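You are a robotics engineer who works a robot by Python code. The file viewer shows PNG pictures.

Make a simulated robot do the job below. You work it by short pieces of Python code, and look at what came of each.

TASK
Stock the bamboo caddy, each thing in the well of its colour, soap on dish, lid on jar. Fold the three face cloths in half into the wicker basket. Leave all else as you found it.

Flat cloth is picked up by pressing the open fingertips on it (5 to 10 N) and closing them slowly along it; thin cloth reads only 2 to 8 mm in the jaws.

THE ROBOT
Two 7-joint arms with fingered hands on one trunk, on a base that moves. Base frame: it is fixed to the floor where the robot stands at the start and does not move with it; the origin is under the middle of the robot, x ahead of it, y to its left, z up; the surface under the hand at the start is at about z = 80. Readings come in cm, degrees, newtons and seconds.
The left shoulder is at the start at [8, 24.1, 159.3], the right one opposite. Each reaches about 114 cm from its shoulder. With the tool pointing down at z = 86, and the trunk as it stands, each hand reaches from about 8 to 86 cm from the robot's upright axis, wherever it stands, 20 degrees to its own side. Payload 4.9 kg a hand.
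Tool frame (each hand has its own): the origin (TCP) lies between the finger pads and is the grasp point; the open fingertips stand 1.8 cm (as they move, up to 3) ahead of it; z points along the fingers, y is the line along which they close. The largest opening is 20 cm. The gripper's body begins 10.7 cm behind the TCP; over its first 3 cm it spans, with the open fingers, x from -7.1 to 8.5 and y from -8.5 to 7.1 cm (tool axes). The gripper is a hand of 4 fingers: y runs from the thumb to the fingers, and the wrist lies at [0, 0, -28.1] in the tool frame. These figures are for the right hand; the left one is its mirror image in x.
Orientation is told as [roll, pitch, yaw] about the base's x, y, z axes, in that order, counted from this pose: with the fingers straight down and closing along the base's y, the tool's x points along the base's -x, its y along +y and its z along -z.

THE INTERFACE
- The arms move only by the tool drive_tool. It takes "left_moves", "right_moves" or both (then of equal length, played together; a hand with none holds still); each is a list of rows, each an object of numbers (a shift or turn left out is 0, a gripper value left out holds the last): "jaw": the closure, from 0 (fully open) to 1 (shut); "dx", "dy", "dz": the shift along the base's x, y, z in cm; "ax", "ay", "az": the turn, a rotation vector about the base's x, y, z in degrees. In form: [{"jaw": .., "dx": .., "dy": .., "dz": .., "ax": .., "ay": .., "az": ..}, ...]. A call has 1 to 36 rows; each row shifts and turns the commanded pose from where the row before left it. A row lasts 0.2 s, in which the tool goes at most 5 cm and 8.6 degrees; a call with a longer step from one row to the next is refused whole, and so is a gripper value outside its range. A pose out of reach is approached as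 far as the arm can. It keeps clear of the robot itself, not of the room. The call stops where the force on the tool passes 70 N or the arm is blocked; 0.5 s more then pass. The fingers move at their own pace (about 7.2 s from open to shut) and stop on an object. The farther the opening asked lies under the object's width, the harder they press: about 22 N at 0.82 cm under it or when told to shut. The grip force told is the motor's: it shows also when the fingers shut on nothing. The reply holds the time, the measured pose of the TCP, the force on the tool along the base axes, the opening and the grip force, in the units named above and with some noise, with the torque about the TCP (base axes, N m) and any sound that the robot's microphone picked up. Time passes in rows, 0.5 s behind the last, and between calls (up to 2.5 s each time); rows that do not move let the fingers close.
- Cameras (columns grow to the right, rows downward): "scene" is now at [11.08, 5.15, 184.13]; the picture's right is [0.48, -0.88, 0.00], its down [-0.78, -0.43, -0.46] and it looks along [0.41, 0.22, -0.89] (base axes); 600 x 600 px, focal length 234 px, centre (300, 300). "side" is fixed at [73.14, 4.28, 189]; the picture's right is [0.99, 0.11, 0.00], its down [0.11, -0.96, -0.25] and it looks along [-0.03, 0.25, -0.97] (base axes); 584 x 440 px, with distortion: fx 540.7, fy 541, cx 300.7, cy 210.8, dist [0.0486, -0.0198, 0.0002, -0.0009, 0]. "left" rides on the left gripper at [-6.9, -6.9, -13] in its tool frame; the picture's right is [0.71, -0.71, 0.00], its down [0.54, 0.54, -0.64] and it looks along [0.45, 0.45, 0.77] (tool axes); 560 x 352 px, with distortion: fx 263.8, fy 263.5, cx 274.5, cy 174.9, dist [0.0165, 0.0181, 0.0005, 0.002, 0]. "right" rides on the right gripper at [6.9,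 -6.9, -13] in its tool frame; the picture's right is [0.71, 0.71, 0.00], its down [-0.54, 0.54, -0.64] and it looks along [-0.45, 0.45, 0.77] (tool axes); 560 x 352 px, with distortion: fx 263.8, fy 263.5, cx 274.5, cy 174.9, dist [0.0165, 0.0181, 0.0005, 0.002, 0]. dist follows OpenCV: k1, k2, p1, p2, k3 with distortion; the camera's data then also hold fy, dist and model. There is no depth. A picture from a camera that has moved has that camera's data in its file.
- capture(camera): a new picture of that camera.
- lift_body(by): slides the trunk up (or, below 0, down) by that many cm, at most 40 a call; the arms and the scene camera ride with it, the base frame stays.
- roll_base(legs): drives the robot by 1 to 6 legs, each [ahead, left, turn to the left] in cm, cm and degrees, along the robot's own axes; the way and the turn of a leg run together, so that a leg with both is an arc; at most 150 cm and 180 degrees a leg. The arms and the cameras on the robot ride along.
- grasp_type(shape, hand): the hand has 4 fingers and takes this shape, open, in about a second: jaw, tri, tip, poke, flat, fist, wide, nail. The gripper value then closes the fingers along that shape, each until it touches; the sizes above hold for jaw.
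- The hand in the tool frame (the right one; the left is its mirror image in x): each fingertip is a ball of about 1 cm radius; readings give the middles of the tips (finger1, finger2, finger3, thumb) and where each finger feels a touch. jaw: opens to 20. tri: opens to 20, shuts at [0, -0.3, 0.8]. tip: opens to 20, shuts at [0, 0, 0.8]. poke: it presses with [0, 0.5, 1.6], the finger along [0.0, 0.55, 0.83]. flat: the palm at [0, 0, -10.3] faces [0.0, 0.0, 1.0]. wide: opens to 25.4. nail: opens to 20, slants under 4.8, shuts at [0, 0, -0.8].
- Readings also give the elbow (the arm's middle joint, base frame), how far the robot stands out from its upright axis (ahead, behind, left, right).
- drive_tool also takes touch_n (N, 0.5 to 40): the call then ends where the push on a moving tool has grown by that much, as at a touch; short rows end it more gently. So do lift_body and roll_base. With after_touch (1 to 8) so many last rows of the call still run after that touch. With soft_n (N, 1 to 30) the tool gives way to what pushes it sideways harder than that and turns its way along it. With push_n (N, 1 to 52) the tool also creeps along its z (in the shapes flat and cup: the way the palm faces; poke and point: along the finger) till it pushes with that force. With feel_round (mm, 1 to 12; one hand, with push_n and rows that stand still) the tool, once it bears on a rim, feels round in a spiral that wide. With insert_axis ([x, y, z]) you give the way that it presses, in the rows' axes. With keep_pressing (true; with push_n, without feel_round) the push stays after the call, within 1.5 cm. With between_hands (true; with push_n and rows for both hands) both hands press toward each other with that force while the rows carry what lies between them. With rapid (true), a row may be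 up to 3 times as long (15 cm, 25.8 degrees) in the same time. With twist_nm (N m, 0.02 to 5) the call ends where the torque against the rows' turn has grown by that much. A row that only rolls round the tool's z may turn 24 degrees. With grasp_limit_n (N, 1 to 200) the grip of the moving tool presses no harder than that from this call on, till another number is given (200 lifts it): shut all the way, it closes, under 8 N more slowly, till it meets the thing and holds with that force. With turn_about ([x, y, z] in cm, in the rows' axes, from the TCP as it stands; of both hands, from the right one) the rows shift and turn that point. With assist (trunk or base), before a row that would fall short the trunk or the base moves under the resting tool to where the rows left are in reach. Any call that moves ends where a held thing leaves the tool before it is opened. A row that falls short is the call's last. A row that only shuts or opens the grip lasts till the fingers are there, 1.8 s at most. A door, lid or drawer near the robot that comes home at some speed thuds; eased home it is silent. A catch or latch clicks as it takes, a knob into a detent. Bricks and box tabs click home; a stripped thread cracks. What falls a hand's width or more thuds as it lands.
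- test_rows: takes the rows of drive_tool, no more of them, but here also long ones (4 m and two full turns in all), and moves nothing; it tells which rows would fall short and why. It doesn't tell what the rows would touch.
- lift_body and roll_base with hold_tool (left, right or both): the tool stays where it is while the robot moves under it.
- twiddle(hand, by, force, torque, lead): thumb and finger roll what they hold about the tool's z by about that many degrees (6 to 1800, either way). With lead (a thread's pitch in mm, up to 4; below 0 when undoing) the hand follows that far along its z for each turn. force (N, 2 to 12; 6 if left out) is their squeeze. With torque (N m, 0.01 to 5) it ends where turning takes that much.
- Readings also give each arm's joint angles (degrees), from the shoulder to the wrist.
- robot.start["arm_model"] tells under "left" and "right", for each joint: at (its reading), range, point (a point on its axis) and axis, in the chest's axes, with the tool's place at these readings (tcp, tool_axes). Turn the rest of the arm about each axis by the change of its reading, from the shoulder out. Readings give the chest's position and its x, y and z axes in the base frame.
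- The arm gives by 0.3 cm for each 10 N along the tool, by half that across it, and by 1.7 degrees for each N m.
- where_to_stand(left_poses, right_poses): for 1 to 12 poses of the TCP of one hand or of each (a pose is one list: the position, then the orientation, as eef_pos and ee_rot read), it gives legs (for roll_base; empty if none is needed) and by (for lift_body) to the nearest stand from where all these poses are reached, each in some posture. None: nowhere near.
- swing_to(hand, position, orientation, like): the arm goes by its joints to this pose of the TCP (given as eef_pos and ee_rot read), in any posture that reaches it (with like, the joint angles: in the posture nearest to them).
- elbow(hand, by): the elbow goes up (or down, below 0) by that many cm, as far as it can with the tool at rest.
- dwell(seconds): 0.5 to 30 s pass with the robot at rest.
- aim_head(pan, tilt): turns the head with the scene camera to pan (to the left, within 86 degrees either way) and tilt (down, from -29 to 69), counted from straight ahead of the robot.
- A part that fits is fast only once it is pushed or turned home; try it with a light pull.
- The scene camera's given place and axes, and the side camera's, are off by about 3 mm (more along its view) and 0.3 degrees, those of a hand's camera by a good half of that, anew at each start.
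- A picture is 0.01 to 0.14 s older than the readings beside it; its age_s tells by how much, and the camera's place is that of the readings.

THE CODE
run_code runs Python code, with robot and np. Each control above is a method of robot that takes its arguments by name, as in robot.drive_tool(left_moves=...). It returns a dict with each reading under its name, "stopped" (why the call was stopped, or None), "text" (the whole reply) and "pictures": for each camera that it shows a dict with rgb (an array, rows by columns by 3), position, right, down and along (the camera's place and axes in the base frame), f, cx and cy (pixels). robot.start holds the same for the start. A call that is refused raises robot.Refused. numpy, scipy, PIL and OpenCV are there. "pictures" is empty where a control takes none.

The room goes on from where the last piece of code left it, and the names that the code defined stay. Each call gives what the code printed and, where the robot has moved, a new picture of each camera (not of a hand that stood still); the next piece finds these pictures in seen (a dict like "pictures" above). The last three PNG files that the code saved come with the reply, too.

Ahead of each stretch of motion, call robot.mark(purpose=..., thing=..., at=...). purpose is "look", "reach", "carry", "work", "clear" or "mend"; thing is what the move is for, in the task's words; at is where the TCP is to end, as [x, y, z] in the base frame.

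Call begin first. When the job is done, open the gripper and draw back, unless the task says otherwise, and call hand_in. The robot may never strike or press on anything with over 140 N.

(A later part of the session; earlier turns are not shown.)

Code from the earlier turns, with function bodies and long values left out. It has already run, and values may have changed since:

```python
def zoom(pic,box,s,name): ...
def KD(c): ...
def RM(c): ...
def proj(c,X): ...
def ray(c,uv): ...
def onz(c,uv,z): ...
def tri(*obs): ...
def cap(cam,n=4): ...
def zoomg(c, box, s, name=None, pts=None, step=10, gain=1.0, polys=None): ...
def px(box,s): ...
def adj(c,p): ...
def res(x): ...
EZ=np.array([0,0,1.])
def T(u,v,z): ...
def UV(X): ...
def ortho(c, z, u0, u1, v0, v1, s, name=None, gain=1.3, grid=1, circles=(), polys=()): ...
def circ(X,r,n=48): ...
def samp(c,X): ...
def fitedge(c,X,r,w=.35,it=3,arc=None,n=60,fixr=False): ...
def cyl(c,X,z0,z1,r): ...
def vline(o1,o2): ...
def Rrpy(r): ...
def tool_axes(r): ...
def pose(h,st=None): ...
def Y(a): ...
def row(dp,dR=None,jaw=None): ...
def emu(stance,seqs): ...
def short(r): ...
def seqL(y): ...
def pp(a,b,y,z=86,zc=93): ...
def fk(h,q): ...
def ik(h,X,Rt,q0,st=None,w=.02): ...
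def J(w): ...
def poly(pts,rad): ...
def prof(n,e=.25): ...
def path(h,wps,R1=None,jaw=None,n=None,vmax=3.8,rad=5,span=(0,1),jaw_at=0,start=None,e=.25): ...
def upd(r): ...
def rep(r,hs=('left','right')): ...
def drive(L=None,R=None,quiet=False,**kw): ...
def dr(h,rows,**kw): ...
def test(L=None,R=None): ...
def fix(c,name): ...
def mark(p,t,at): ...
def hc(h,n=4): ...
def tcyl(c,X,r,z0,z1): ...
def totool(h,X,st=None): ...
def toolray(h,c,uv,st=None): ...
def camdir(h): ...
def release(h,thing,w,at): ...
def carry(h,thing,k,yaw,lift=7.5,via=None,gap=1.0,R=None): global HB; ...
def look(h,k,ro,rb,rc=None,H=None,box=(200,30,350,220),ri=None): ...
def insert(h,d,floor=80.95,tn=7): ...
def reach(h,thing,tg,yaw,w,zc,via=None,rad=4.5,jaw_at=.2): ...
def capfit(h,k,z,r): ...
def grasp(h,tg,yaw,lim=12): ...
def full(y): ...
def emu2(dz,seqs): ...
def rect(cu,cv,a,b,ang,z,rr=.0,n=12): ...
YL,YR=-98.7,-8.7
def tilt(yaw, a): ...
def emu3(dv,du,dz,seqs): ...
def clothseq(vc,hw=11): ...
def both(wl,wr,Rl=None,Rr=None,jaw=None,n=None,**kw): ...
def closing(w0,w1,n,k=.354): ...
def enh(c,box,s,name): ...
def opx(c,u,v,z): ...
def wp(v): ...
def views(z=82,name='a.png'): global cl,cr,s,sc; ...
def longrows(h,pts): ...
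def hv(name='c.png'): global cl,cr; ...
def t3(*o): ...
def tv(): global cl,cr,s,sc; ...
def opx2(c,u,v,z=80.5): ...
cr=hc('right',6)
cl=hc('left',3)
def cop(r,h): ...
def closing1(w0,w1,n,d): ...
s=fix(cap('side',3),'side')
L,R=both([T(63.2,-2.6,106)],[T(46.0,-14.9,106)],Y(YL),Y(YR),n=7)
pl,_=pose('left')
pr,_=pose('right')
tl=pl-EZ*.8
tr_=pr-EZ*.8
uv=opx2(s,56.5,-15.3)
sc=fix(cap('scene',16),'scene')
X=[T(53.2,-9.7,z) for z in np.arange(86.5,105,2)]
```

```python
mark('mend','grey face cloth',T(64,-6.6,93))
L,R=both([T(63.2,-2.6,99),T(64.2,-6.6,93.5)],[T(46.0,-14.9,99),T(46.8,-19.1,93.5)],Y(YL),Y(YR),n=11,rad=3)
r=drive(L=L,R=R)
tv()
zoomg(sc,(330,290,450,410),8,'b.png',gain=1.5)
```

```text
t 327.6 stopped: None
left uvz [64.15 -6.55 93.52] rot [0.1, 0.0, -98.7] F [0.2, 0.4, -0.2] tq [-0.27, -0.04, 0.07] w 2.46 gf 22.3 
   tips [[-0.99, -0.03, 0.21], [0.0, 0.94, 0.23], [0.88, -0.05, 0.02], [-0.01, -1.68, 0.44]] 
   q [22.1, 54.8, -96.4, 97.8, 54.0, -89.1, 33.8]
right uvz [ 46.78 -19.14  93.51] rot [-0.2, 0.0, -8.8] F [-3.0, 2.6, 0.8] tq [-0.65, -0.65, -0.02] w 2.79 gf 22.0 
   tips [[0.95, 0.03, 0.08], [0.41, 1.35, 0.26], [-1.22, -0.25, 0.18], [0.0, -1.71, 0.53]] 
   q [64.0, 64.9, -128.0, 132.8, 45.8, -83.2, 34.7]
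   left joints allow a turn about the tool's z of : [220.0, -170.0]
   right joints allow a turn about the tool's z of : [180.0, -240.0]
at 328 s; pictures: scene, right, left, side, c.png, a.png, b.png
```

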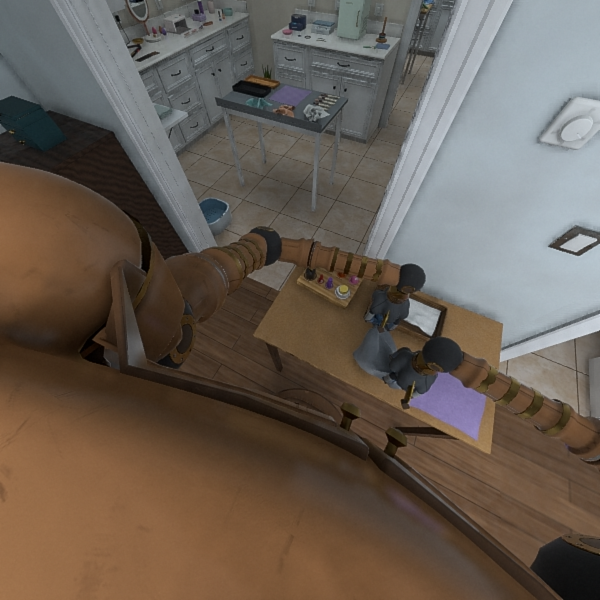

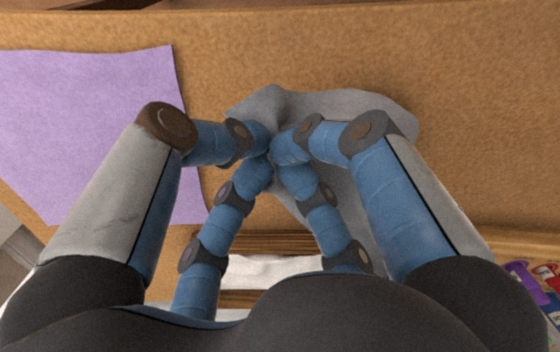

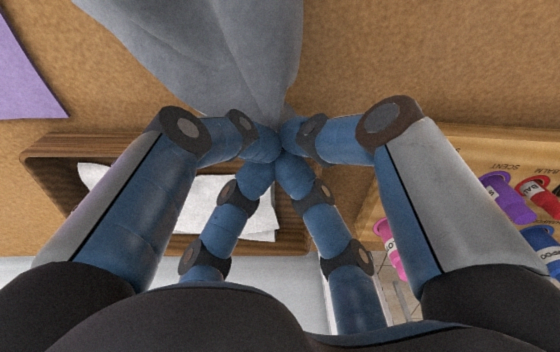

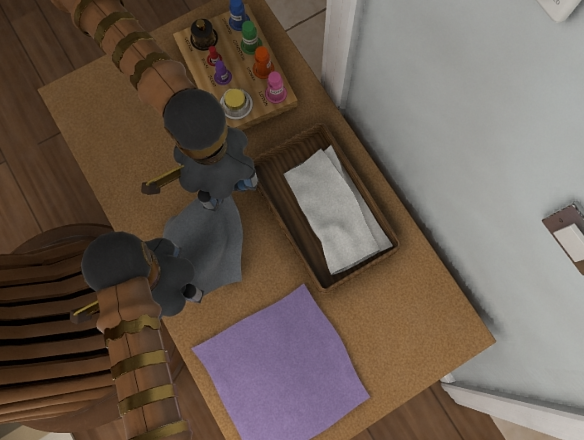

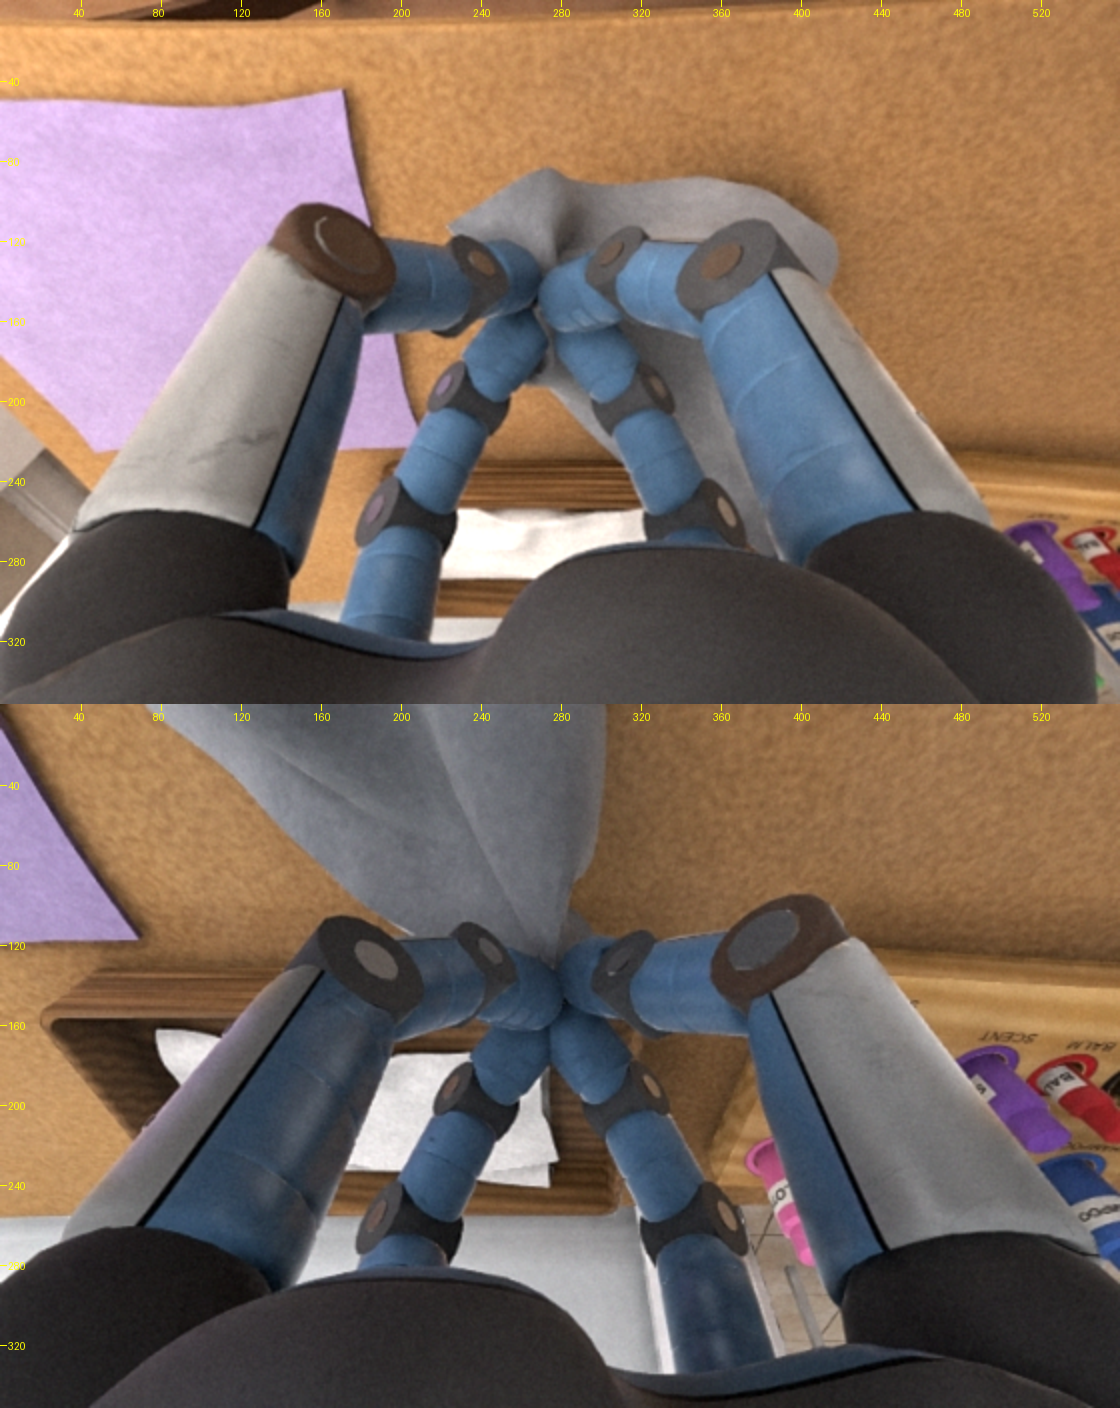

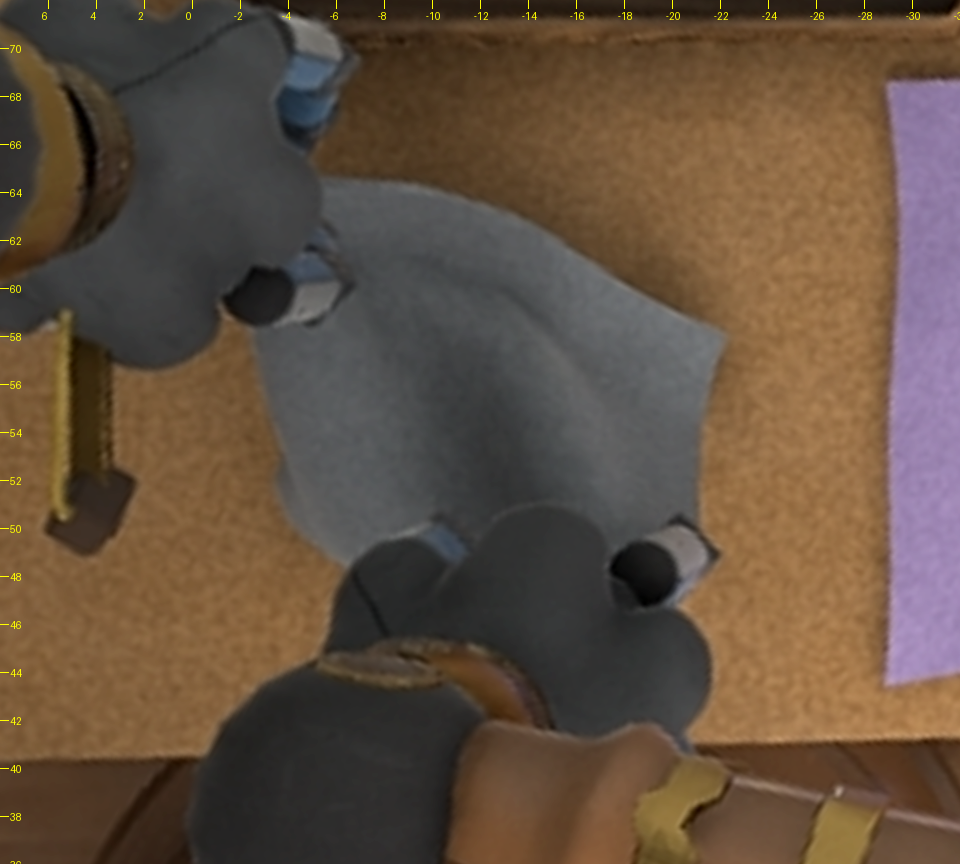

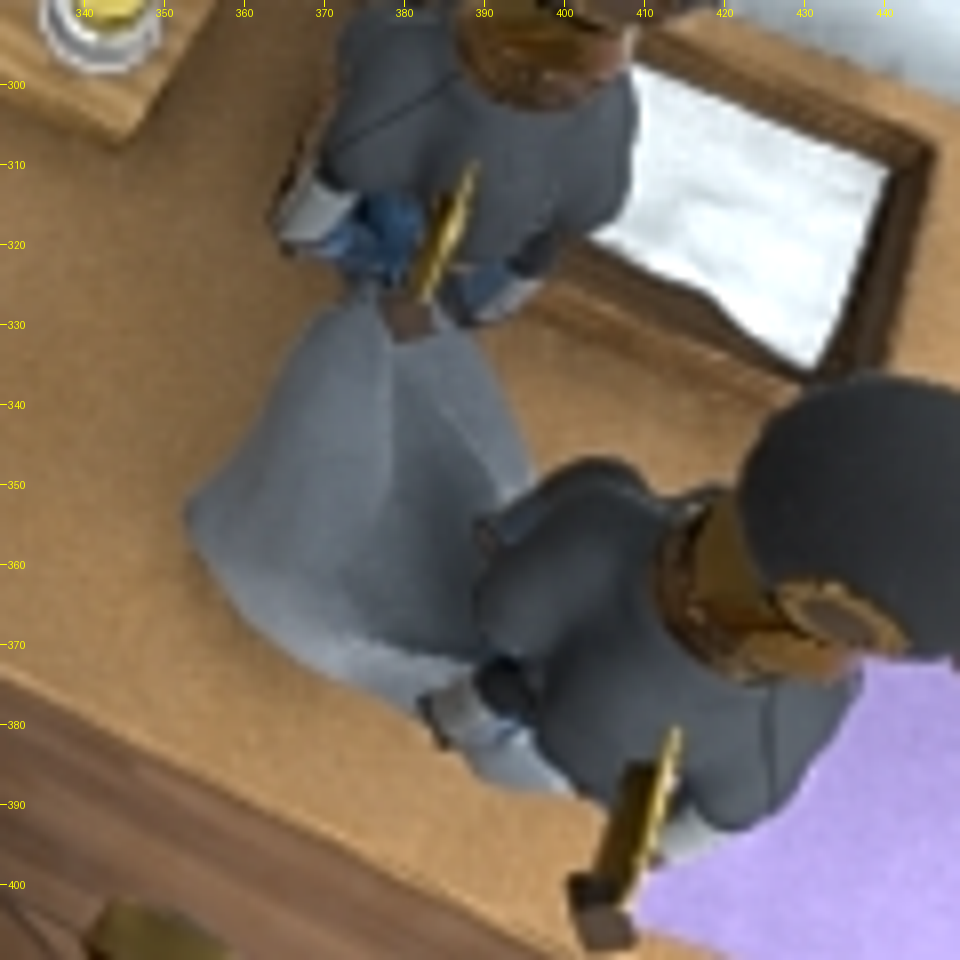

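```python
mark('mend','grey face cloth',T(64.3,-7,84.5))
L,R=both([T(64.4,-7.4,89),T(64.2,-7.2,84.5)],[T(47.6,-21,89),T(47.6,-21.6,84.5)],Y(YL),Y(YR),n=10,rad=3)
r=drive(L=L,R=R)
tv()
ortho(sc,80.5,36,72,-32,8,24,'b.png',grid=2)
```

```text
t 330.7 stopped: None
left uvz [64.17 -7.21 84.46] rot [0.2, 0.0, -98.7] F [2.0, 0.5, -0.3] tq [-0.13, 0.43, 0.03] w 2.46 gf 22.1 
   tips [[-0.99, -0.03, 0.21], [0.0, 0.94, 0.23], [0.88, -0.05, 0.02], [0.03, -1.62, 0.48]] 
   q [19.7, 50.4, -99.8, 87.5, 50.0, -80.6, 30.6]
right uvz [ 47.62 -21.53  84.45] rot [-0.2, 0.0, -8.3] F [-1.4, -0.6, -0.8] tq [0.05, -0.29, 0.03] w 2.79 gf 22.2 
   tips [[0.95, 0.03, 0.08], [0.41, 1.35, 0.26], [-1.22, -0.25, 0.18], [0.0, -1.71, 0.53]] 
   q [65.3, 62.4, -134.9, 121.6, 40.9, -73.4, 29.5]
   left joints allow a turn about the tool's z of : [220.0, -170.0]
   right joints allow a turn about the tool's z of : [180.0, -220.0]
at 331 s; pictures: scene, right, left, side, c.png, a.png, b.png
```

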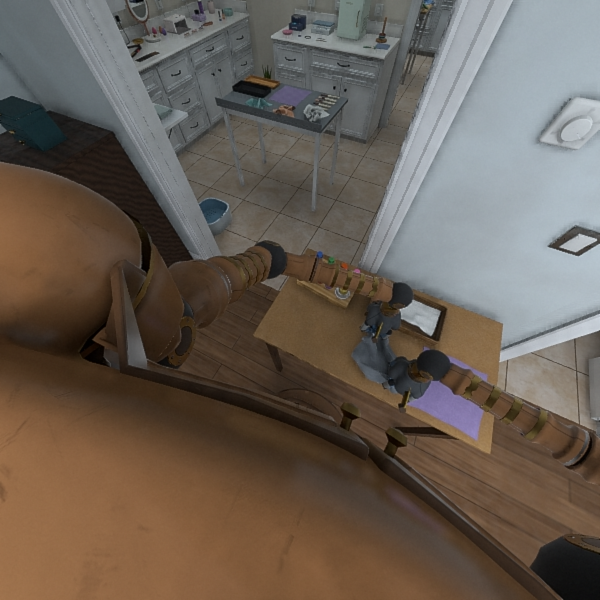

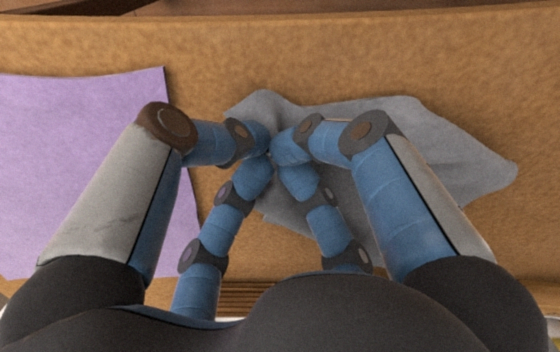

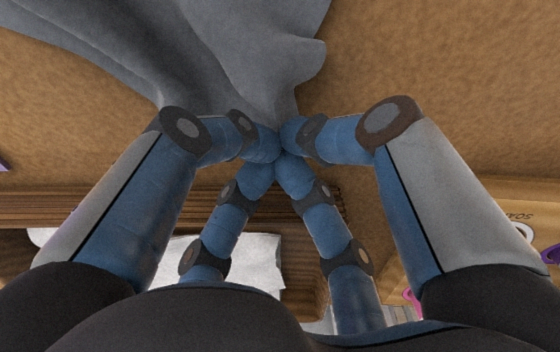

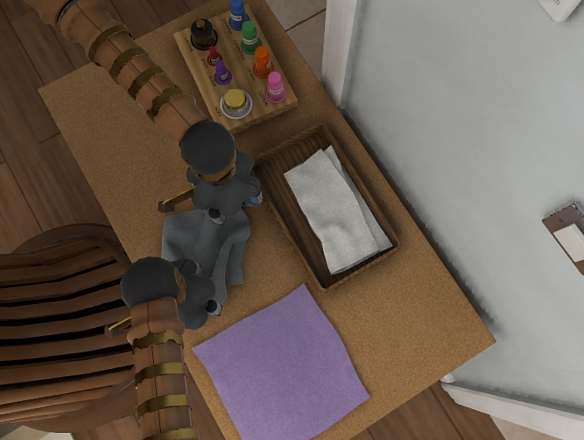

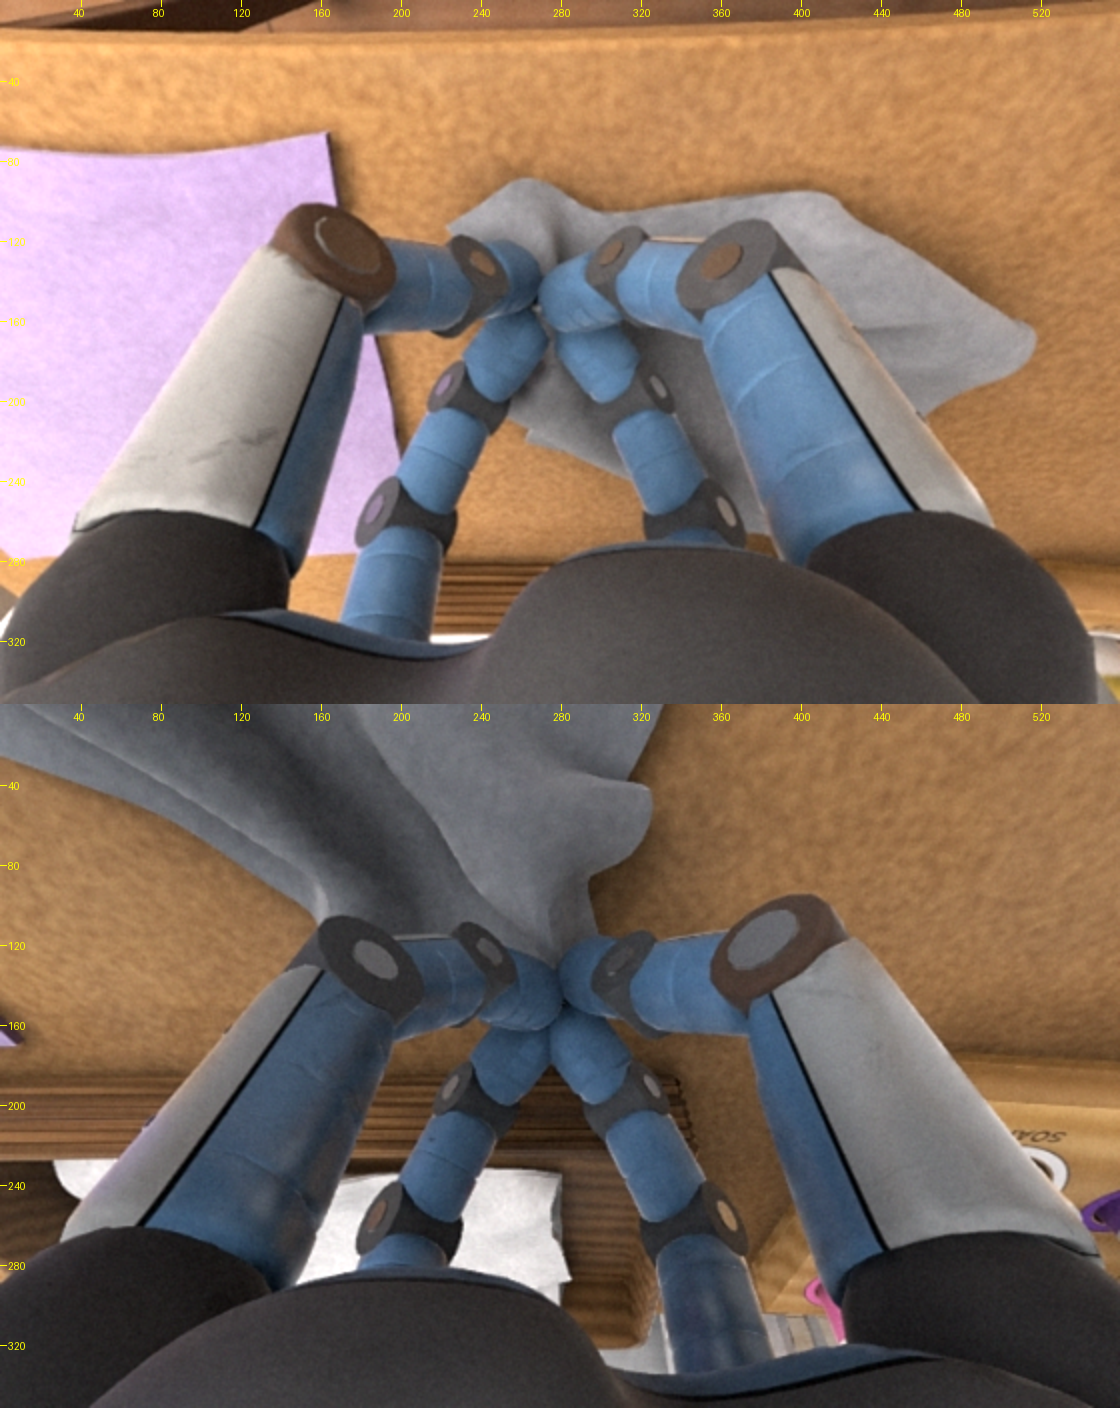

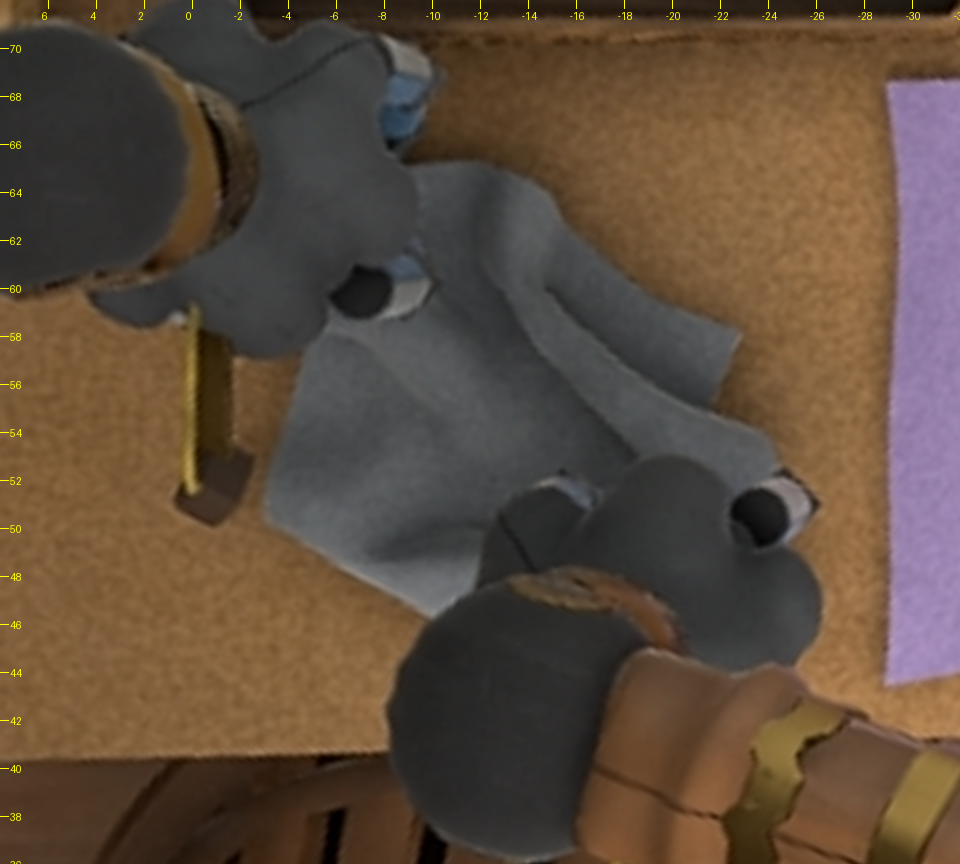

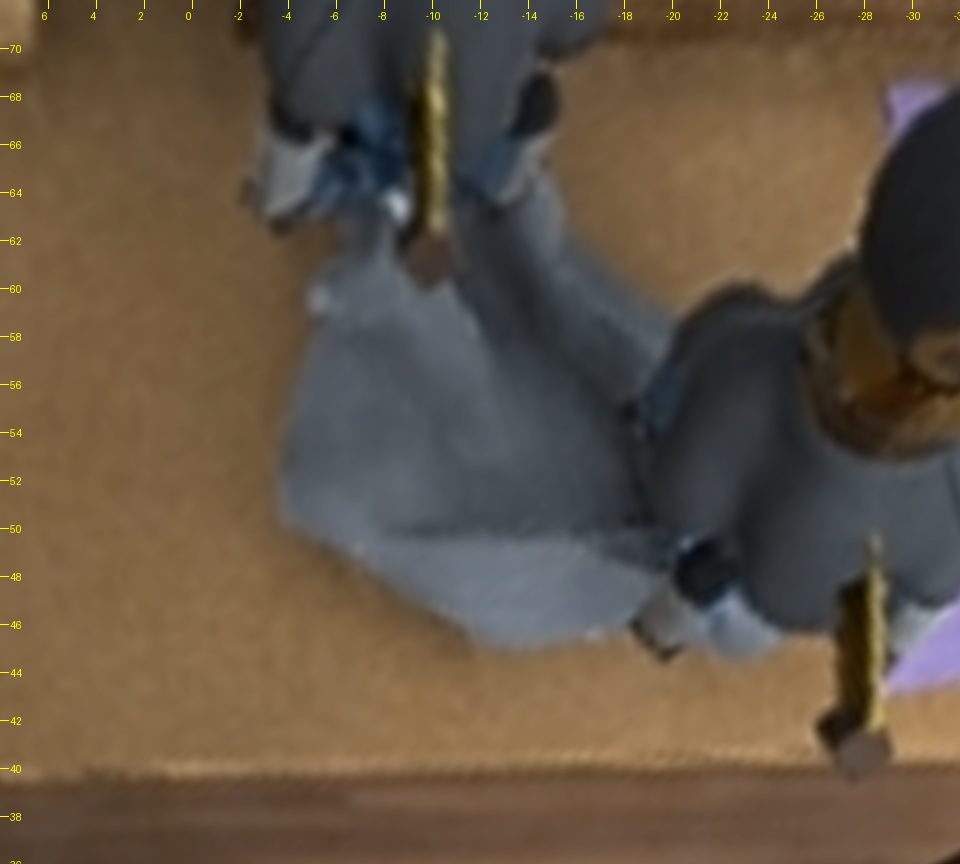

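```python
mark('mend','grey face cloth',T(73,-10,89))
L,R=both([T(66.5,-8,88.2),T(73,-10,89)],[T(50,-22.3,87.2),T(56.5,-24.3,88)],Y(YL),Y(YR),n=12,rad=3)
r=drive(L=L,R=R)
tv()
ortho(sc,80.5,36,72,-32,8,24,'b.png',grid=2)
```

```text
t 333.6 stopped: None
left uvz [ 73.03 -10.07  89.02] rot [-0.1, -0.5, -98.6] F [-0.1, -0.7, -1.7] tq [-0.06, -0.05, -0.1] w 2.46 gf 21.9 
   tips [[-0.99, -0.03, 0.21], [0.0, 0.94, 0.23], [0.88, -0.05, 0.02], [-0.01, -1.65, 0.5]] 
   q [10.7, 56.0, -90.5, 74.9, 57.3, -80.9, 22.8]
right uvz [ 56.46 -24.29  88.05] rot [0.3, -0.1, -8.8] F [-4.0, 0.6, -0.7] tq [-0.17, -0.88, -0.09] w 2.79 gf 21.6 
   tips [[0.95, 0.03, 0.08], [0.41, 1.35, 0.26], [-1.22, -0.25, 0.18], [0.0, -1.71, 0.53]] 
   q [62.6, 66.4, -124.9, 116.3, 51.4, -72.7, 21.5]
   left joints allow a turn about the tool's z of : [200.0, -170.0]
   right joints allow a turn about the tool's z of : [200.0, -220.0]
at 334 s; pictures: scene, right, left, side, c.png, a.png, b.png
```

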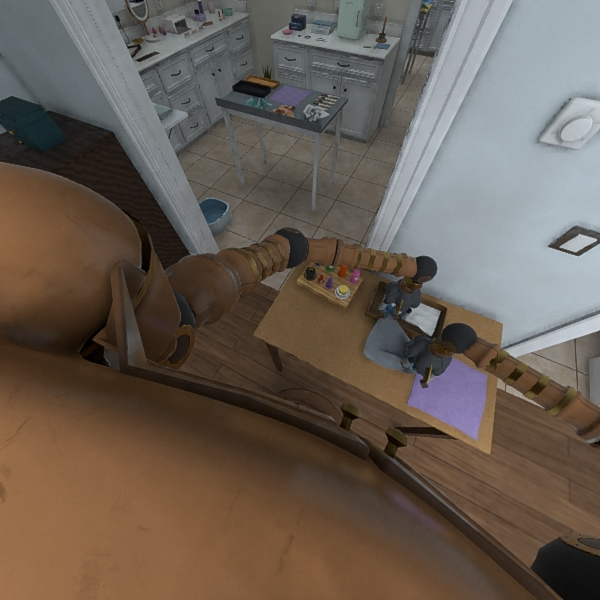

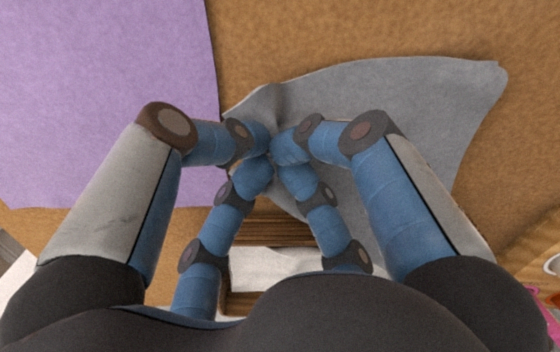

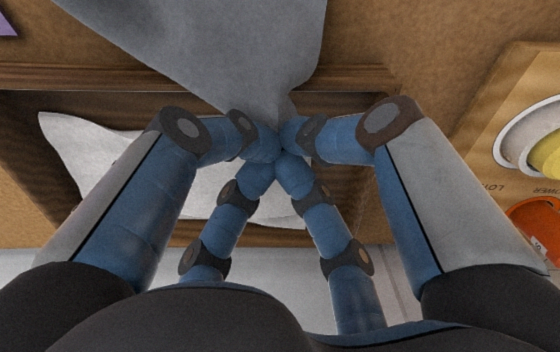

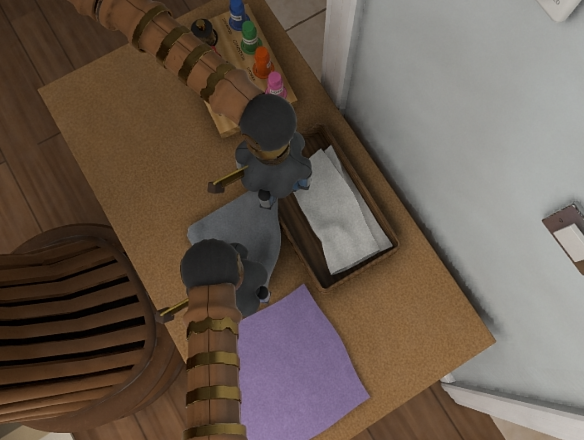

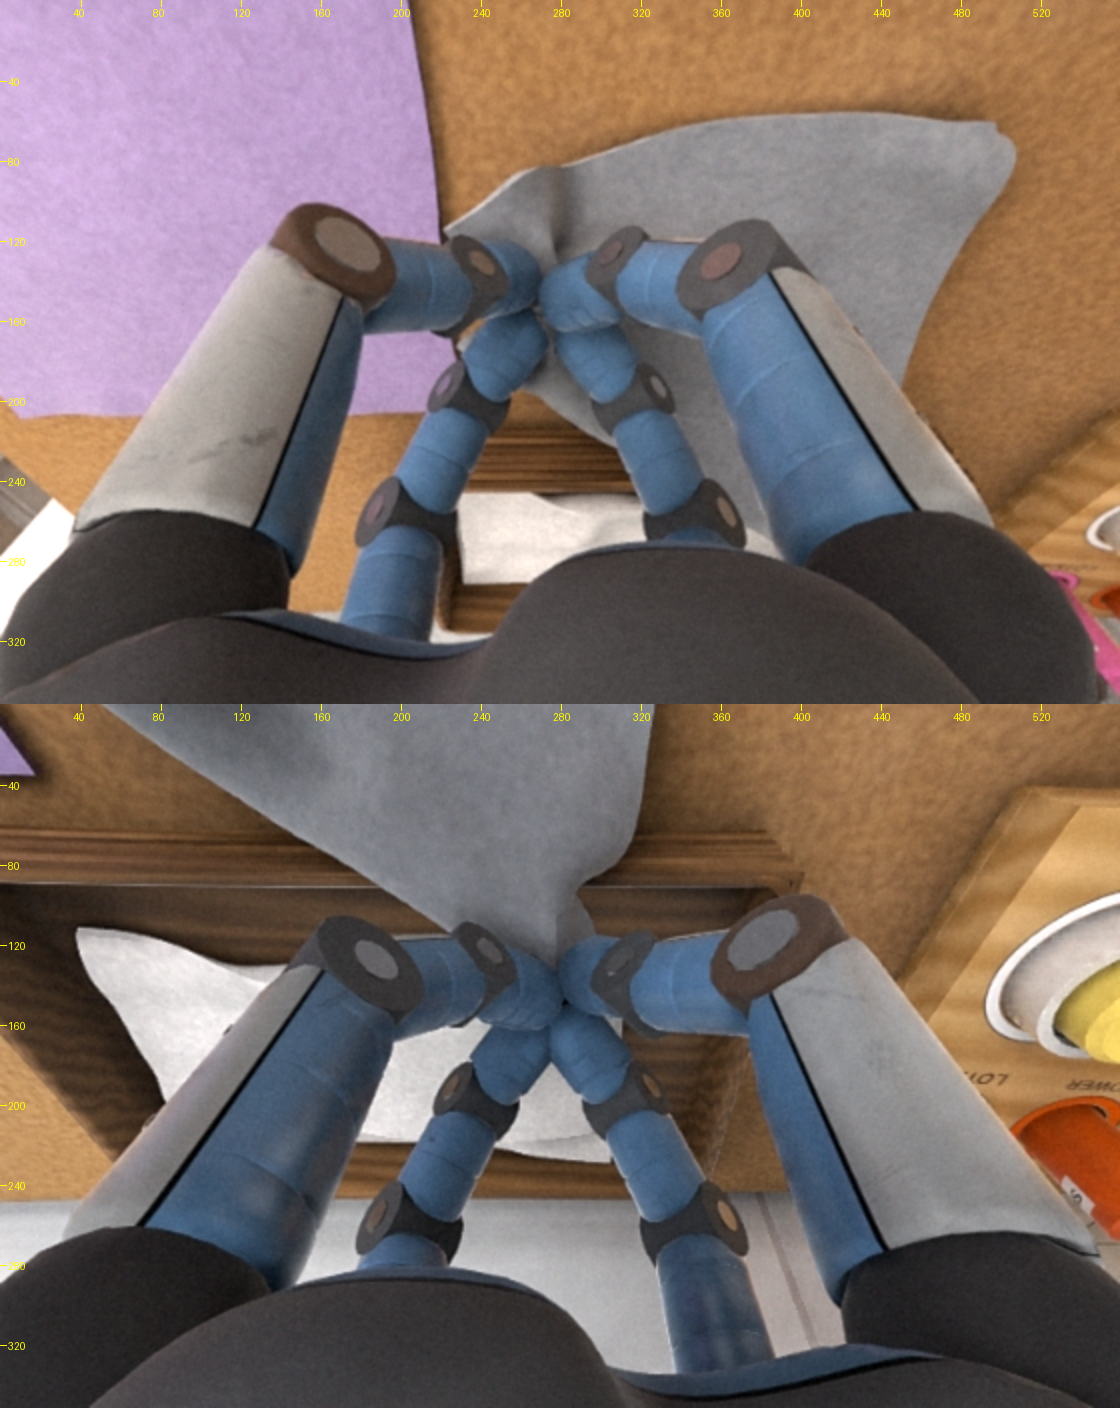

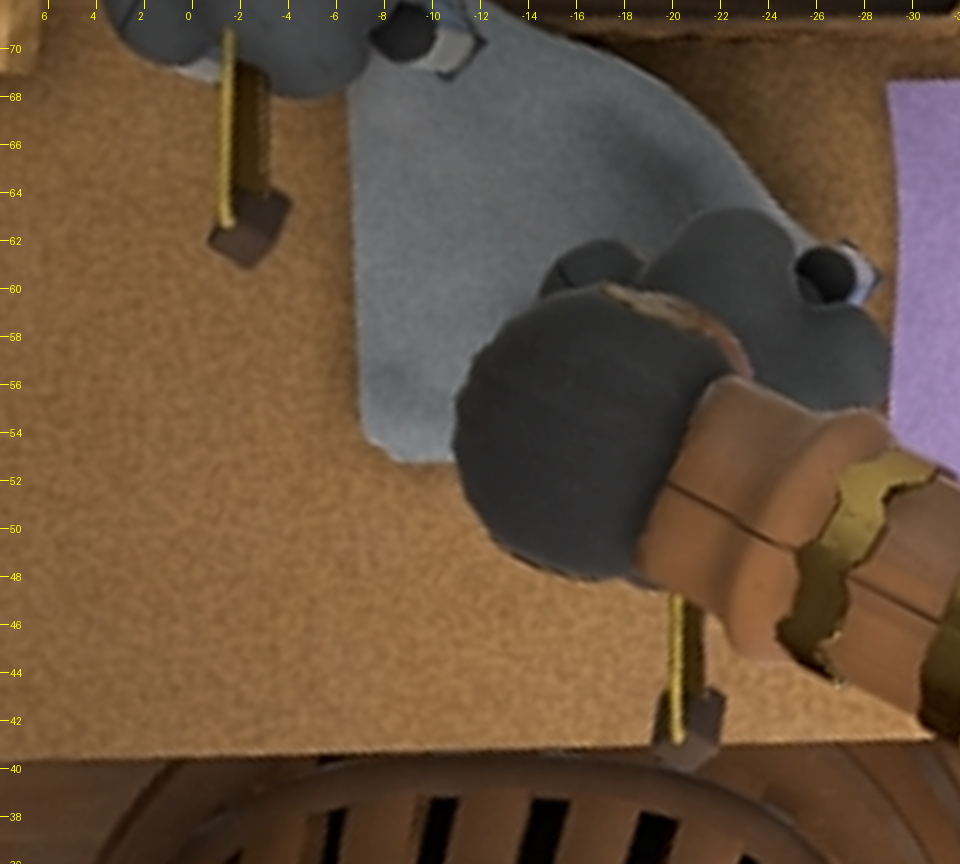

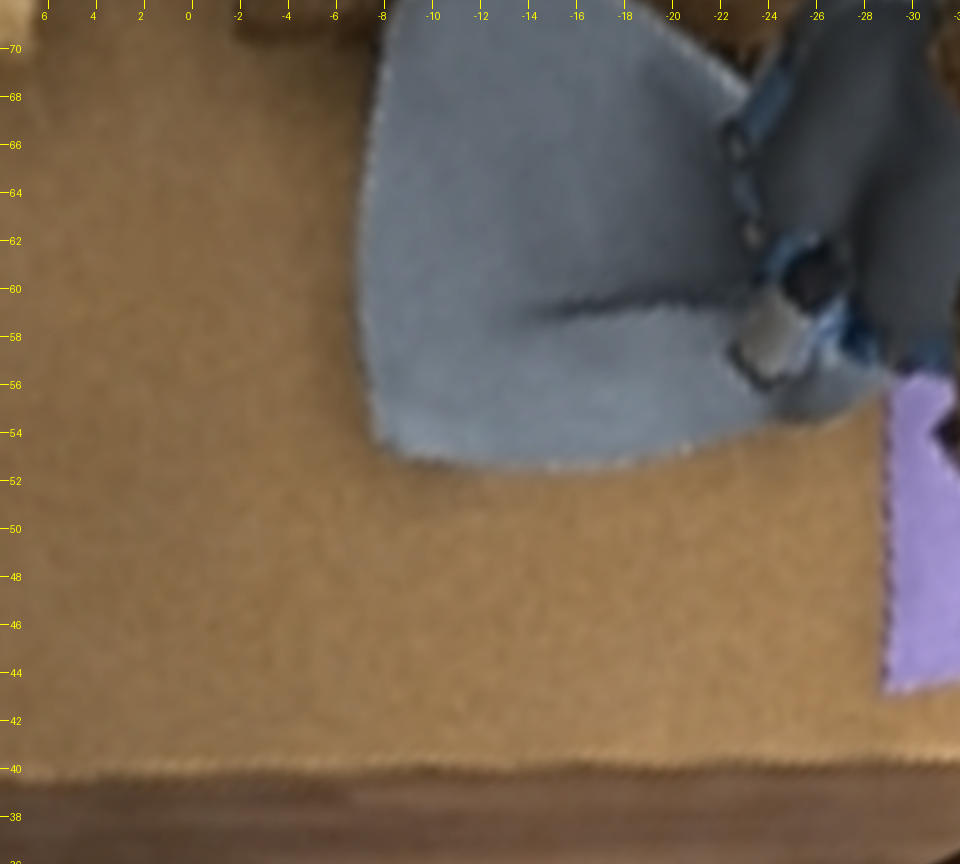

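```python
mark('mend','grey face cloth',T(76,-11.5,88.5))
L,R=both([T(76,-11.5,88.6)],[T(59,-26.0,87),T(59.6,-26.4,85.5)],Y(YL),Y(YR),n=6,rad=1)
r=drive(L=L,R=R)
cr=hc('right',5); zoomg(cr,(380,20,560,170),6,'c.png',gain=1.3)
s=fix(cap('side',4),'side'); sc=fix(cap('scene',6),'scene')
ortho(s,80.5,46,76,-34,0,28,'a.png',grid=2); ortho(sc,80.5,46,76,-34,0,28,'b.png',grid=2)
```

```text
t 335.3 stopped: None
left uvz [ 76.08 -11.45  88.57] rot [0.0, 0.0, -98.6] F [-0.8, 1.1, -0.8] tq [-0.34, -0.15, -0.04] w 2.46 gf 22.2 
   tips [[-0.99, -0.03, 0.21], [0.0, 0.94, 0.23], [0.88, -0.05, 0.02], [-0.01, -1.65, 0.5]] 
   q [5.9, 57.7, -89.0, 66.8, 59.4, -78.5, 19.6]
right uvz [ 59.64 -26.4   85.43] rot [0.2, -0.1, -8.8] F [-1.7, 0.5, 1.6] tq [-0.15, -0.38, 0.03] w 2.79 gf 21.7 
   tips [[0.95, 0.03, 0.08], [0.41, 1.35, 0.26], [-1.22, -0.25, 0.18], [0.0, -1.71, 0.53]] 
   q [61.1, 66.4, -124.6, 109.2, 53.5, -68.7, 16.9]
   left joints allow a turn about the tool's z of : [190.0, -170.0]
   right joints allow a turn about the tool's z of : [210.0, -210.0]
at 335 s; pictures: scene, right, left, side, c.png, a.png, b.png
```

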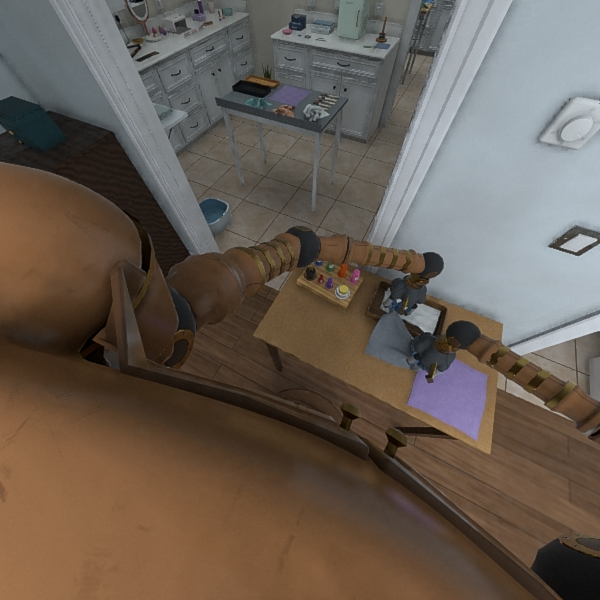

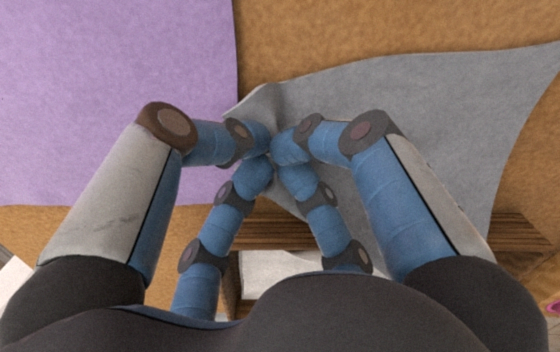

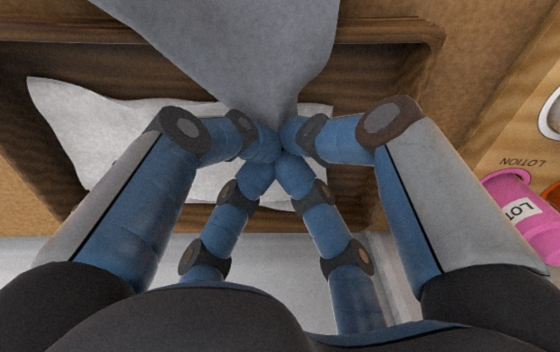

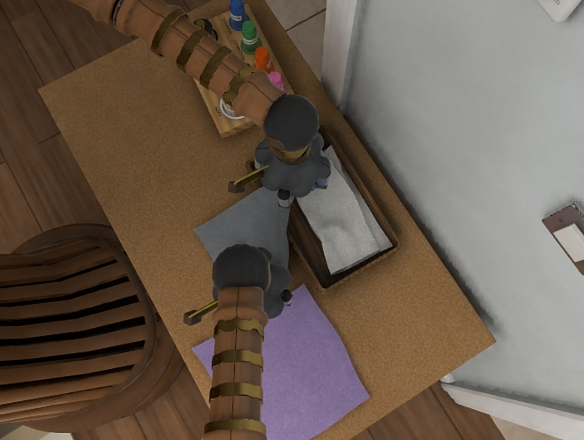

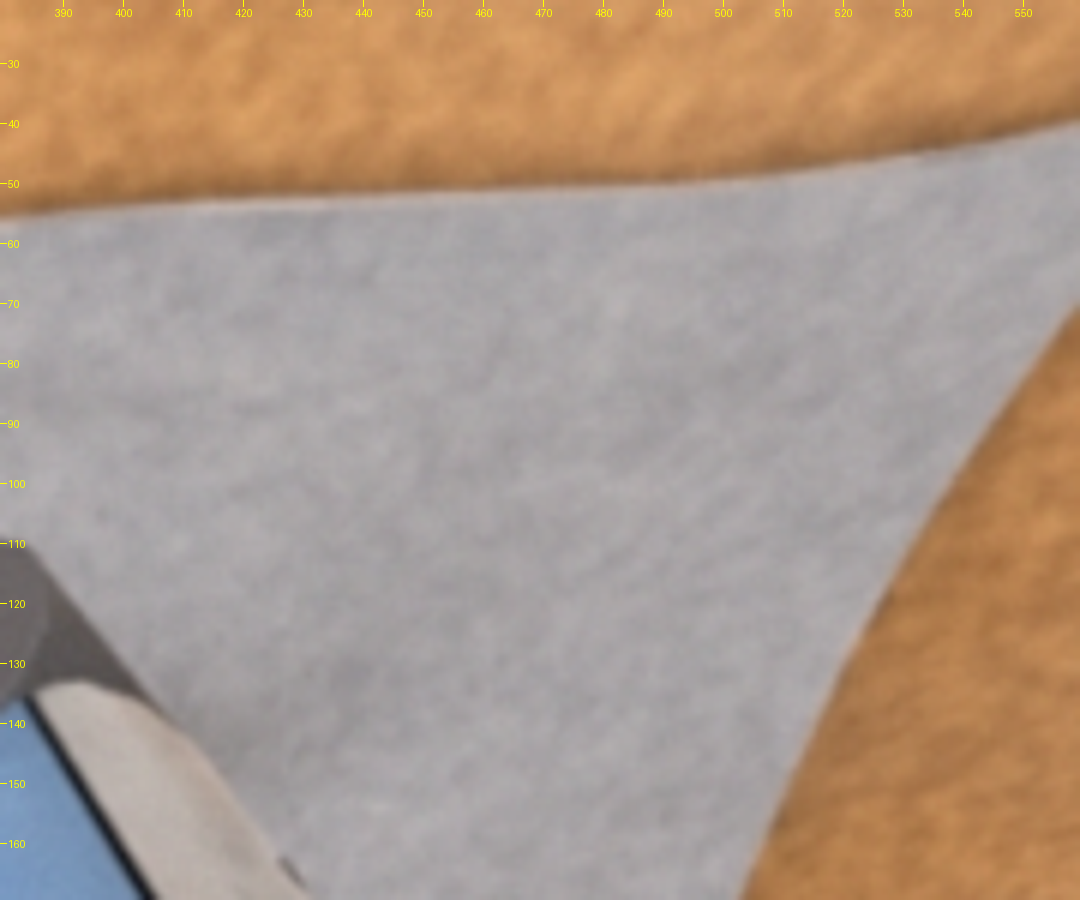

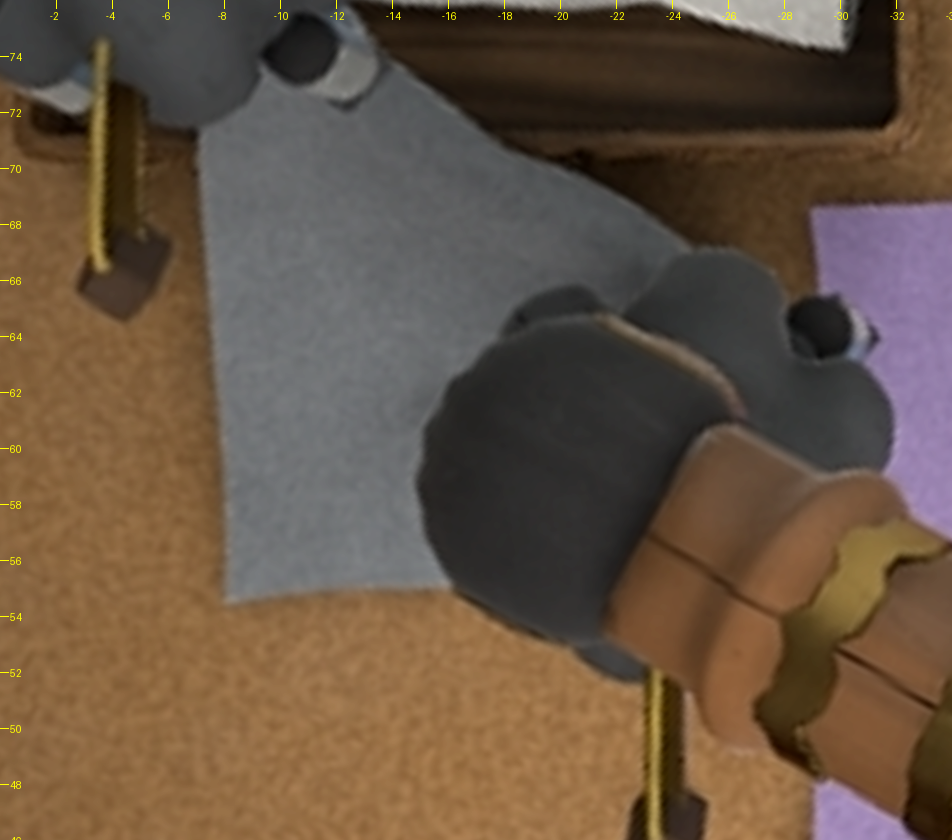

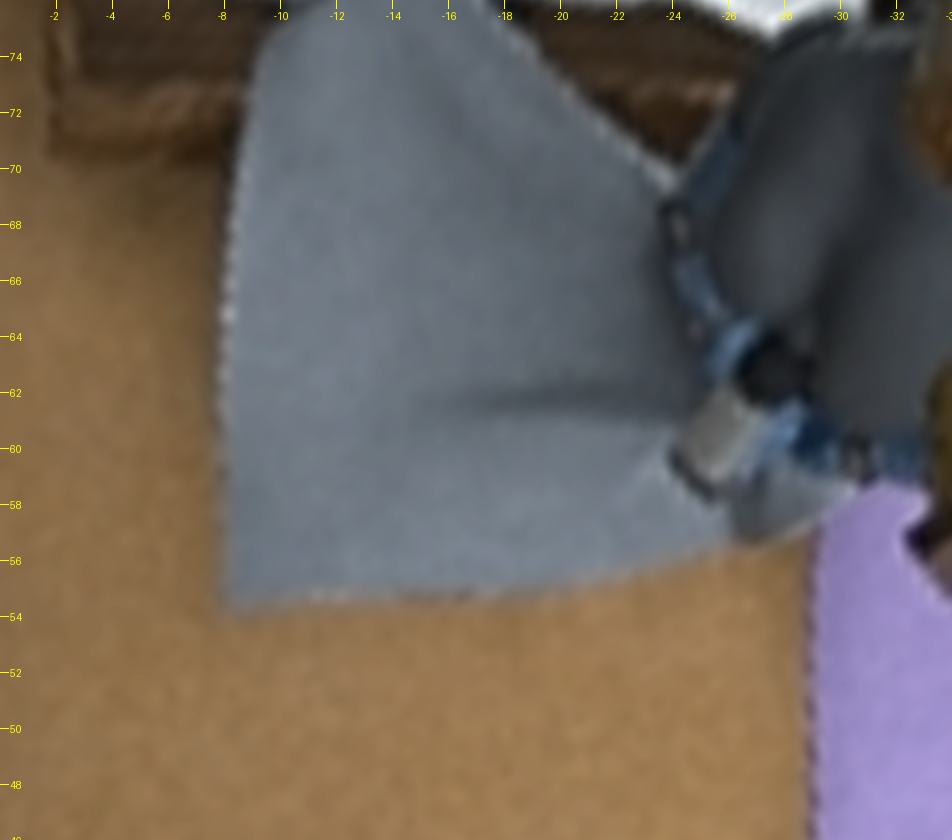

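```python
mark('clear','grey face cloth',T(75,-11,91))
r=drive(L=[{'jaw':J(6)}],quiet=True)
mark('reach','grey face cloth',T(59.9,-6.8,82.5))
L=path('left',[T(75,-10.5,92),T(59.9,-6.8,90),T(59.9,-6.8,83.0)],Y(YL),jaw=J(9),rad=[2,5],n=13)
r=drive(L=L)
cl=hc('left',3); ortho(cl,80.5,50,70,-17,3,40,'a.png',grid=1)
s=fix(cap('side',3),'side'); ortho(s,80.5,46,90,-34,2,22,'b.png',grid=2)
```

```text
t 339.3 stopped: None
left uvz [59.85 -6.78 83.02] rot [-0.1, 0.0, -98.6] F [-1.1, -0.4, 0.3] tq [-0.07, -0.17, 0.02] w 9.0 gf 0.0 
   tips [[-5.35, 0.06, 0.78], [0.01, 5.5, 0.74], [5.49, -0.08, 0.76], [0.05, -5.54, 0.8]] 
   q [22.3, 48.4, -104.0, 92.0, 47.1, -80.9, 34.5]
   left joints allow a turn about the tool's z of : [230.0, -170.0]
at 339 s; pictures: scene, left, side, a.png, b.png
```

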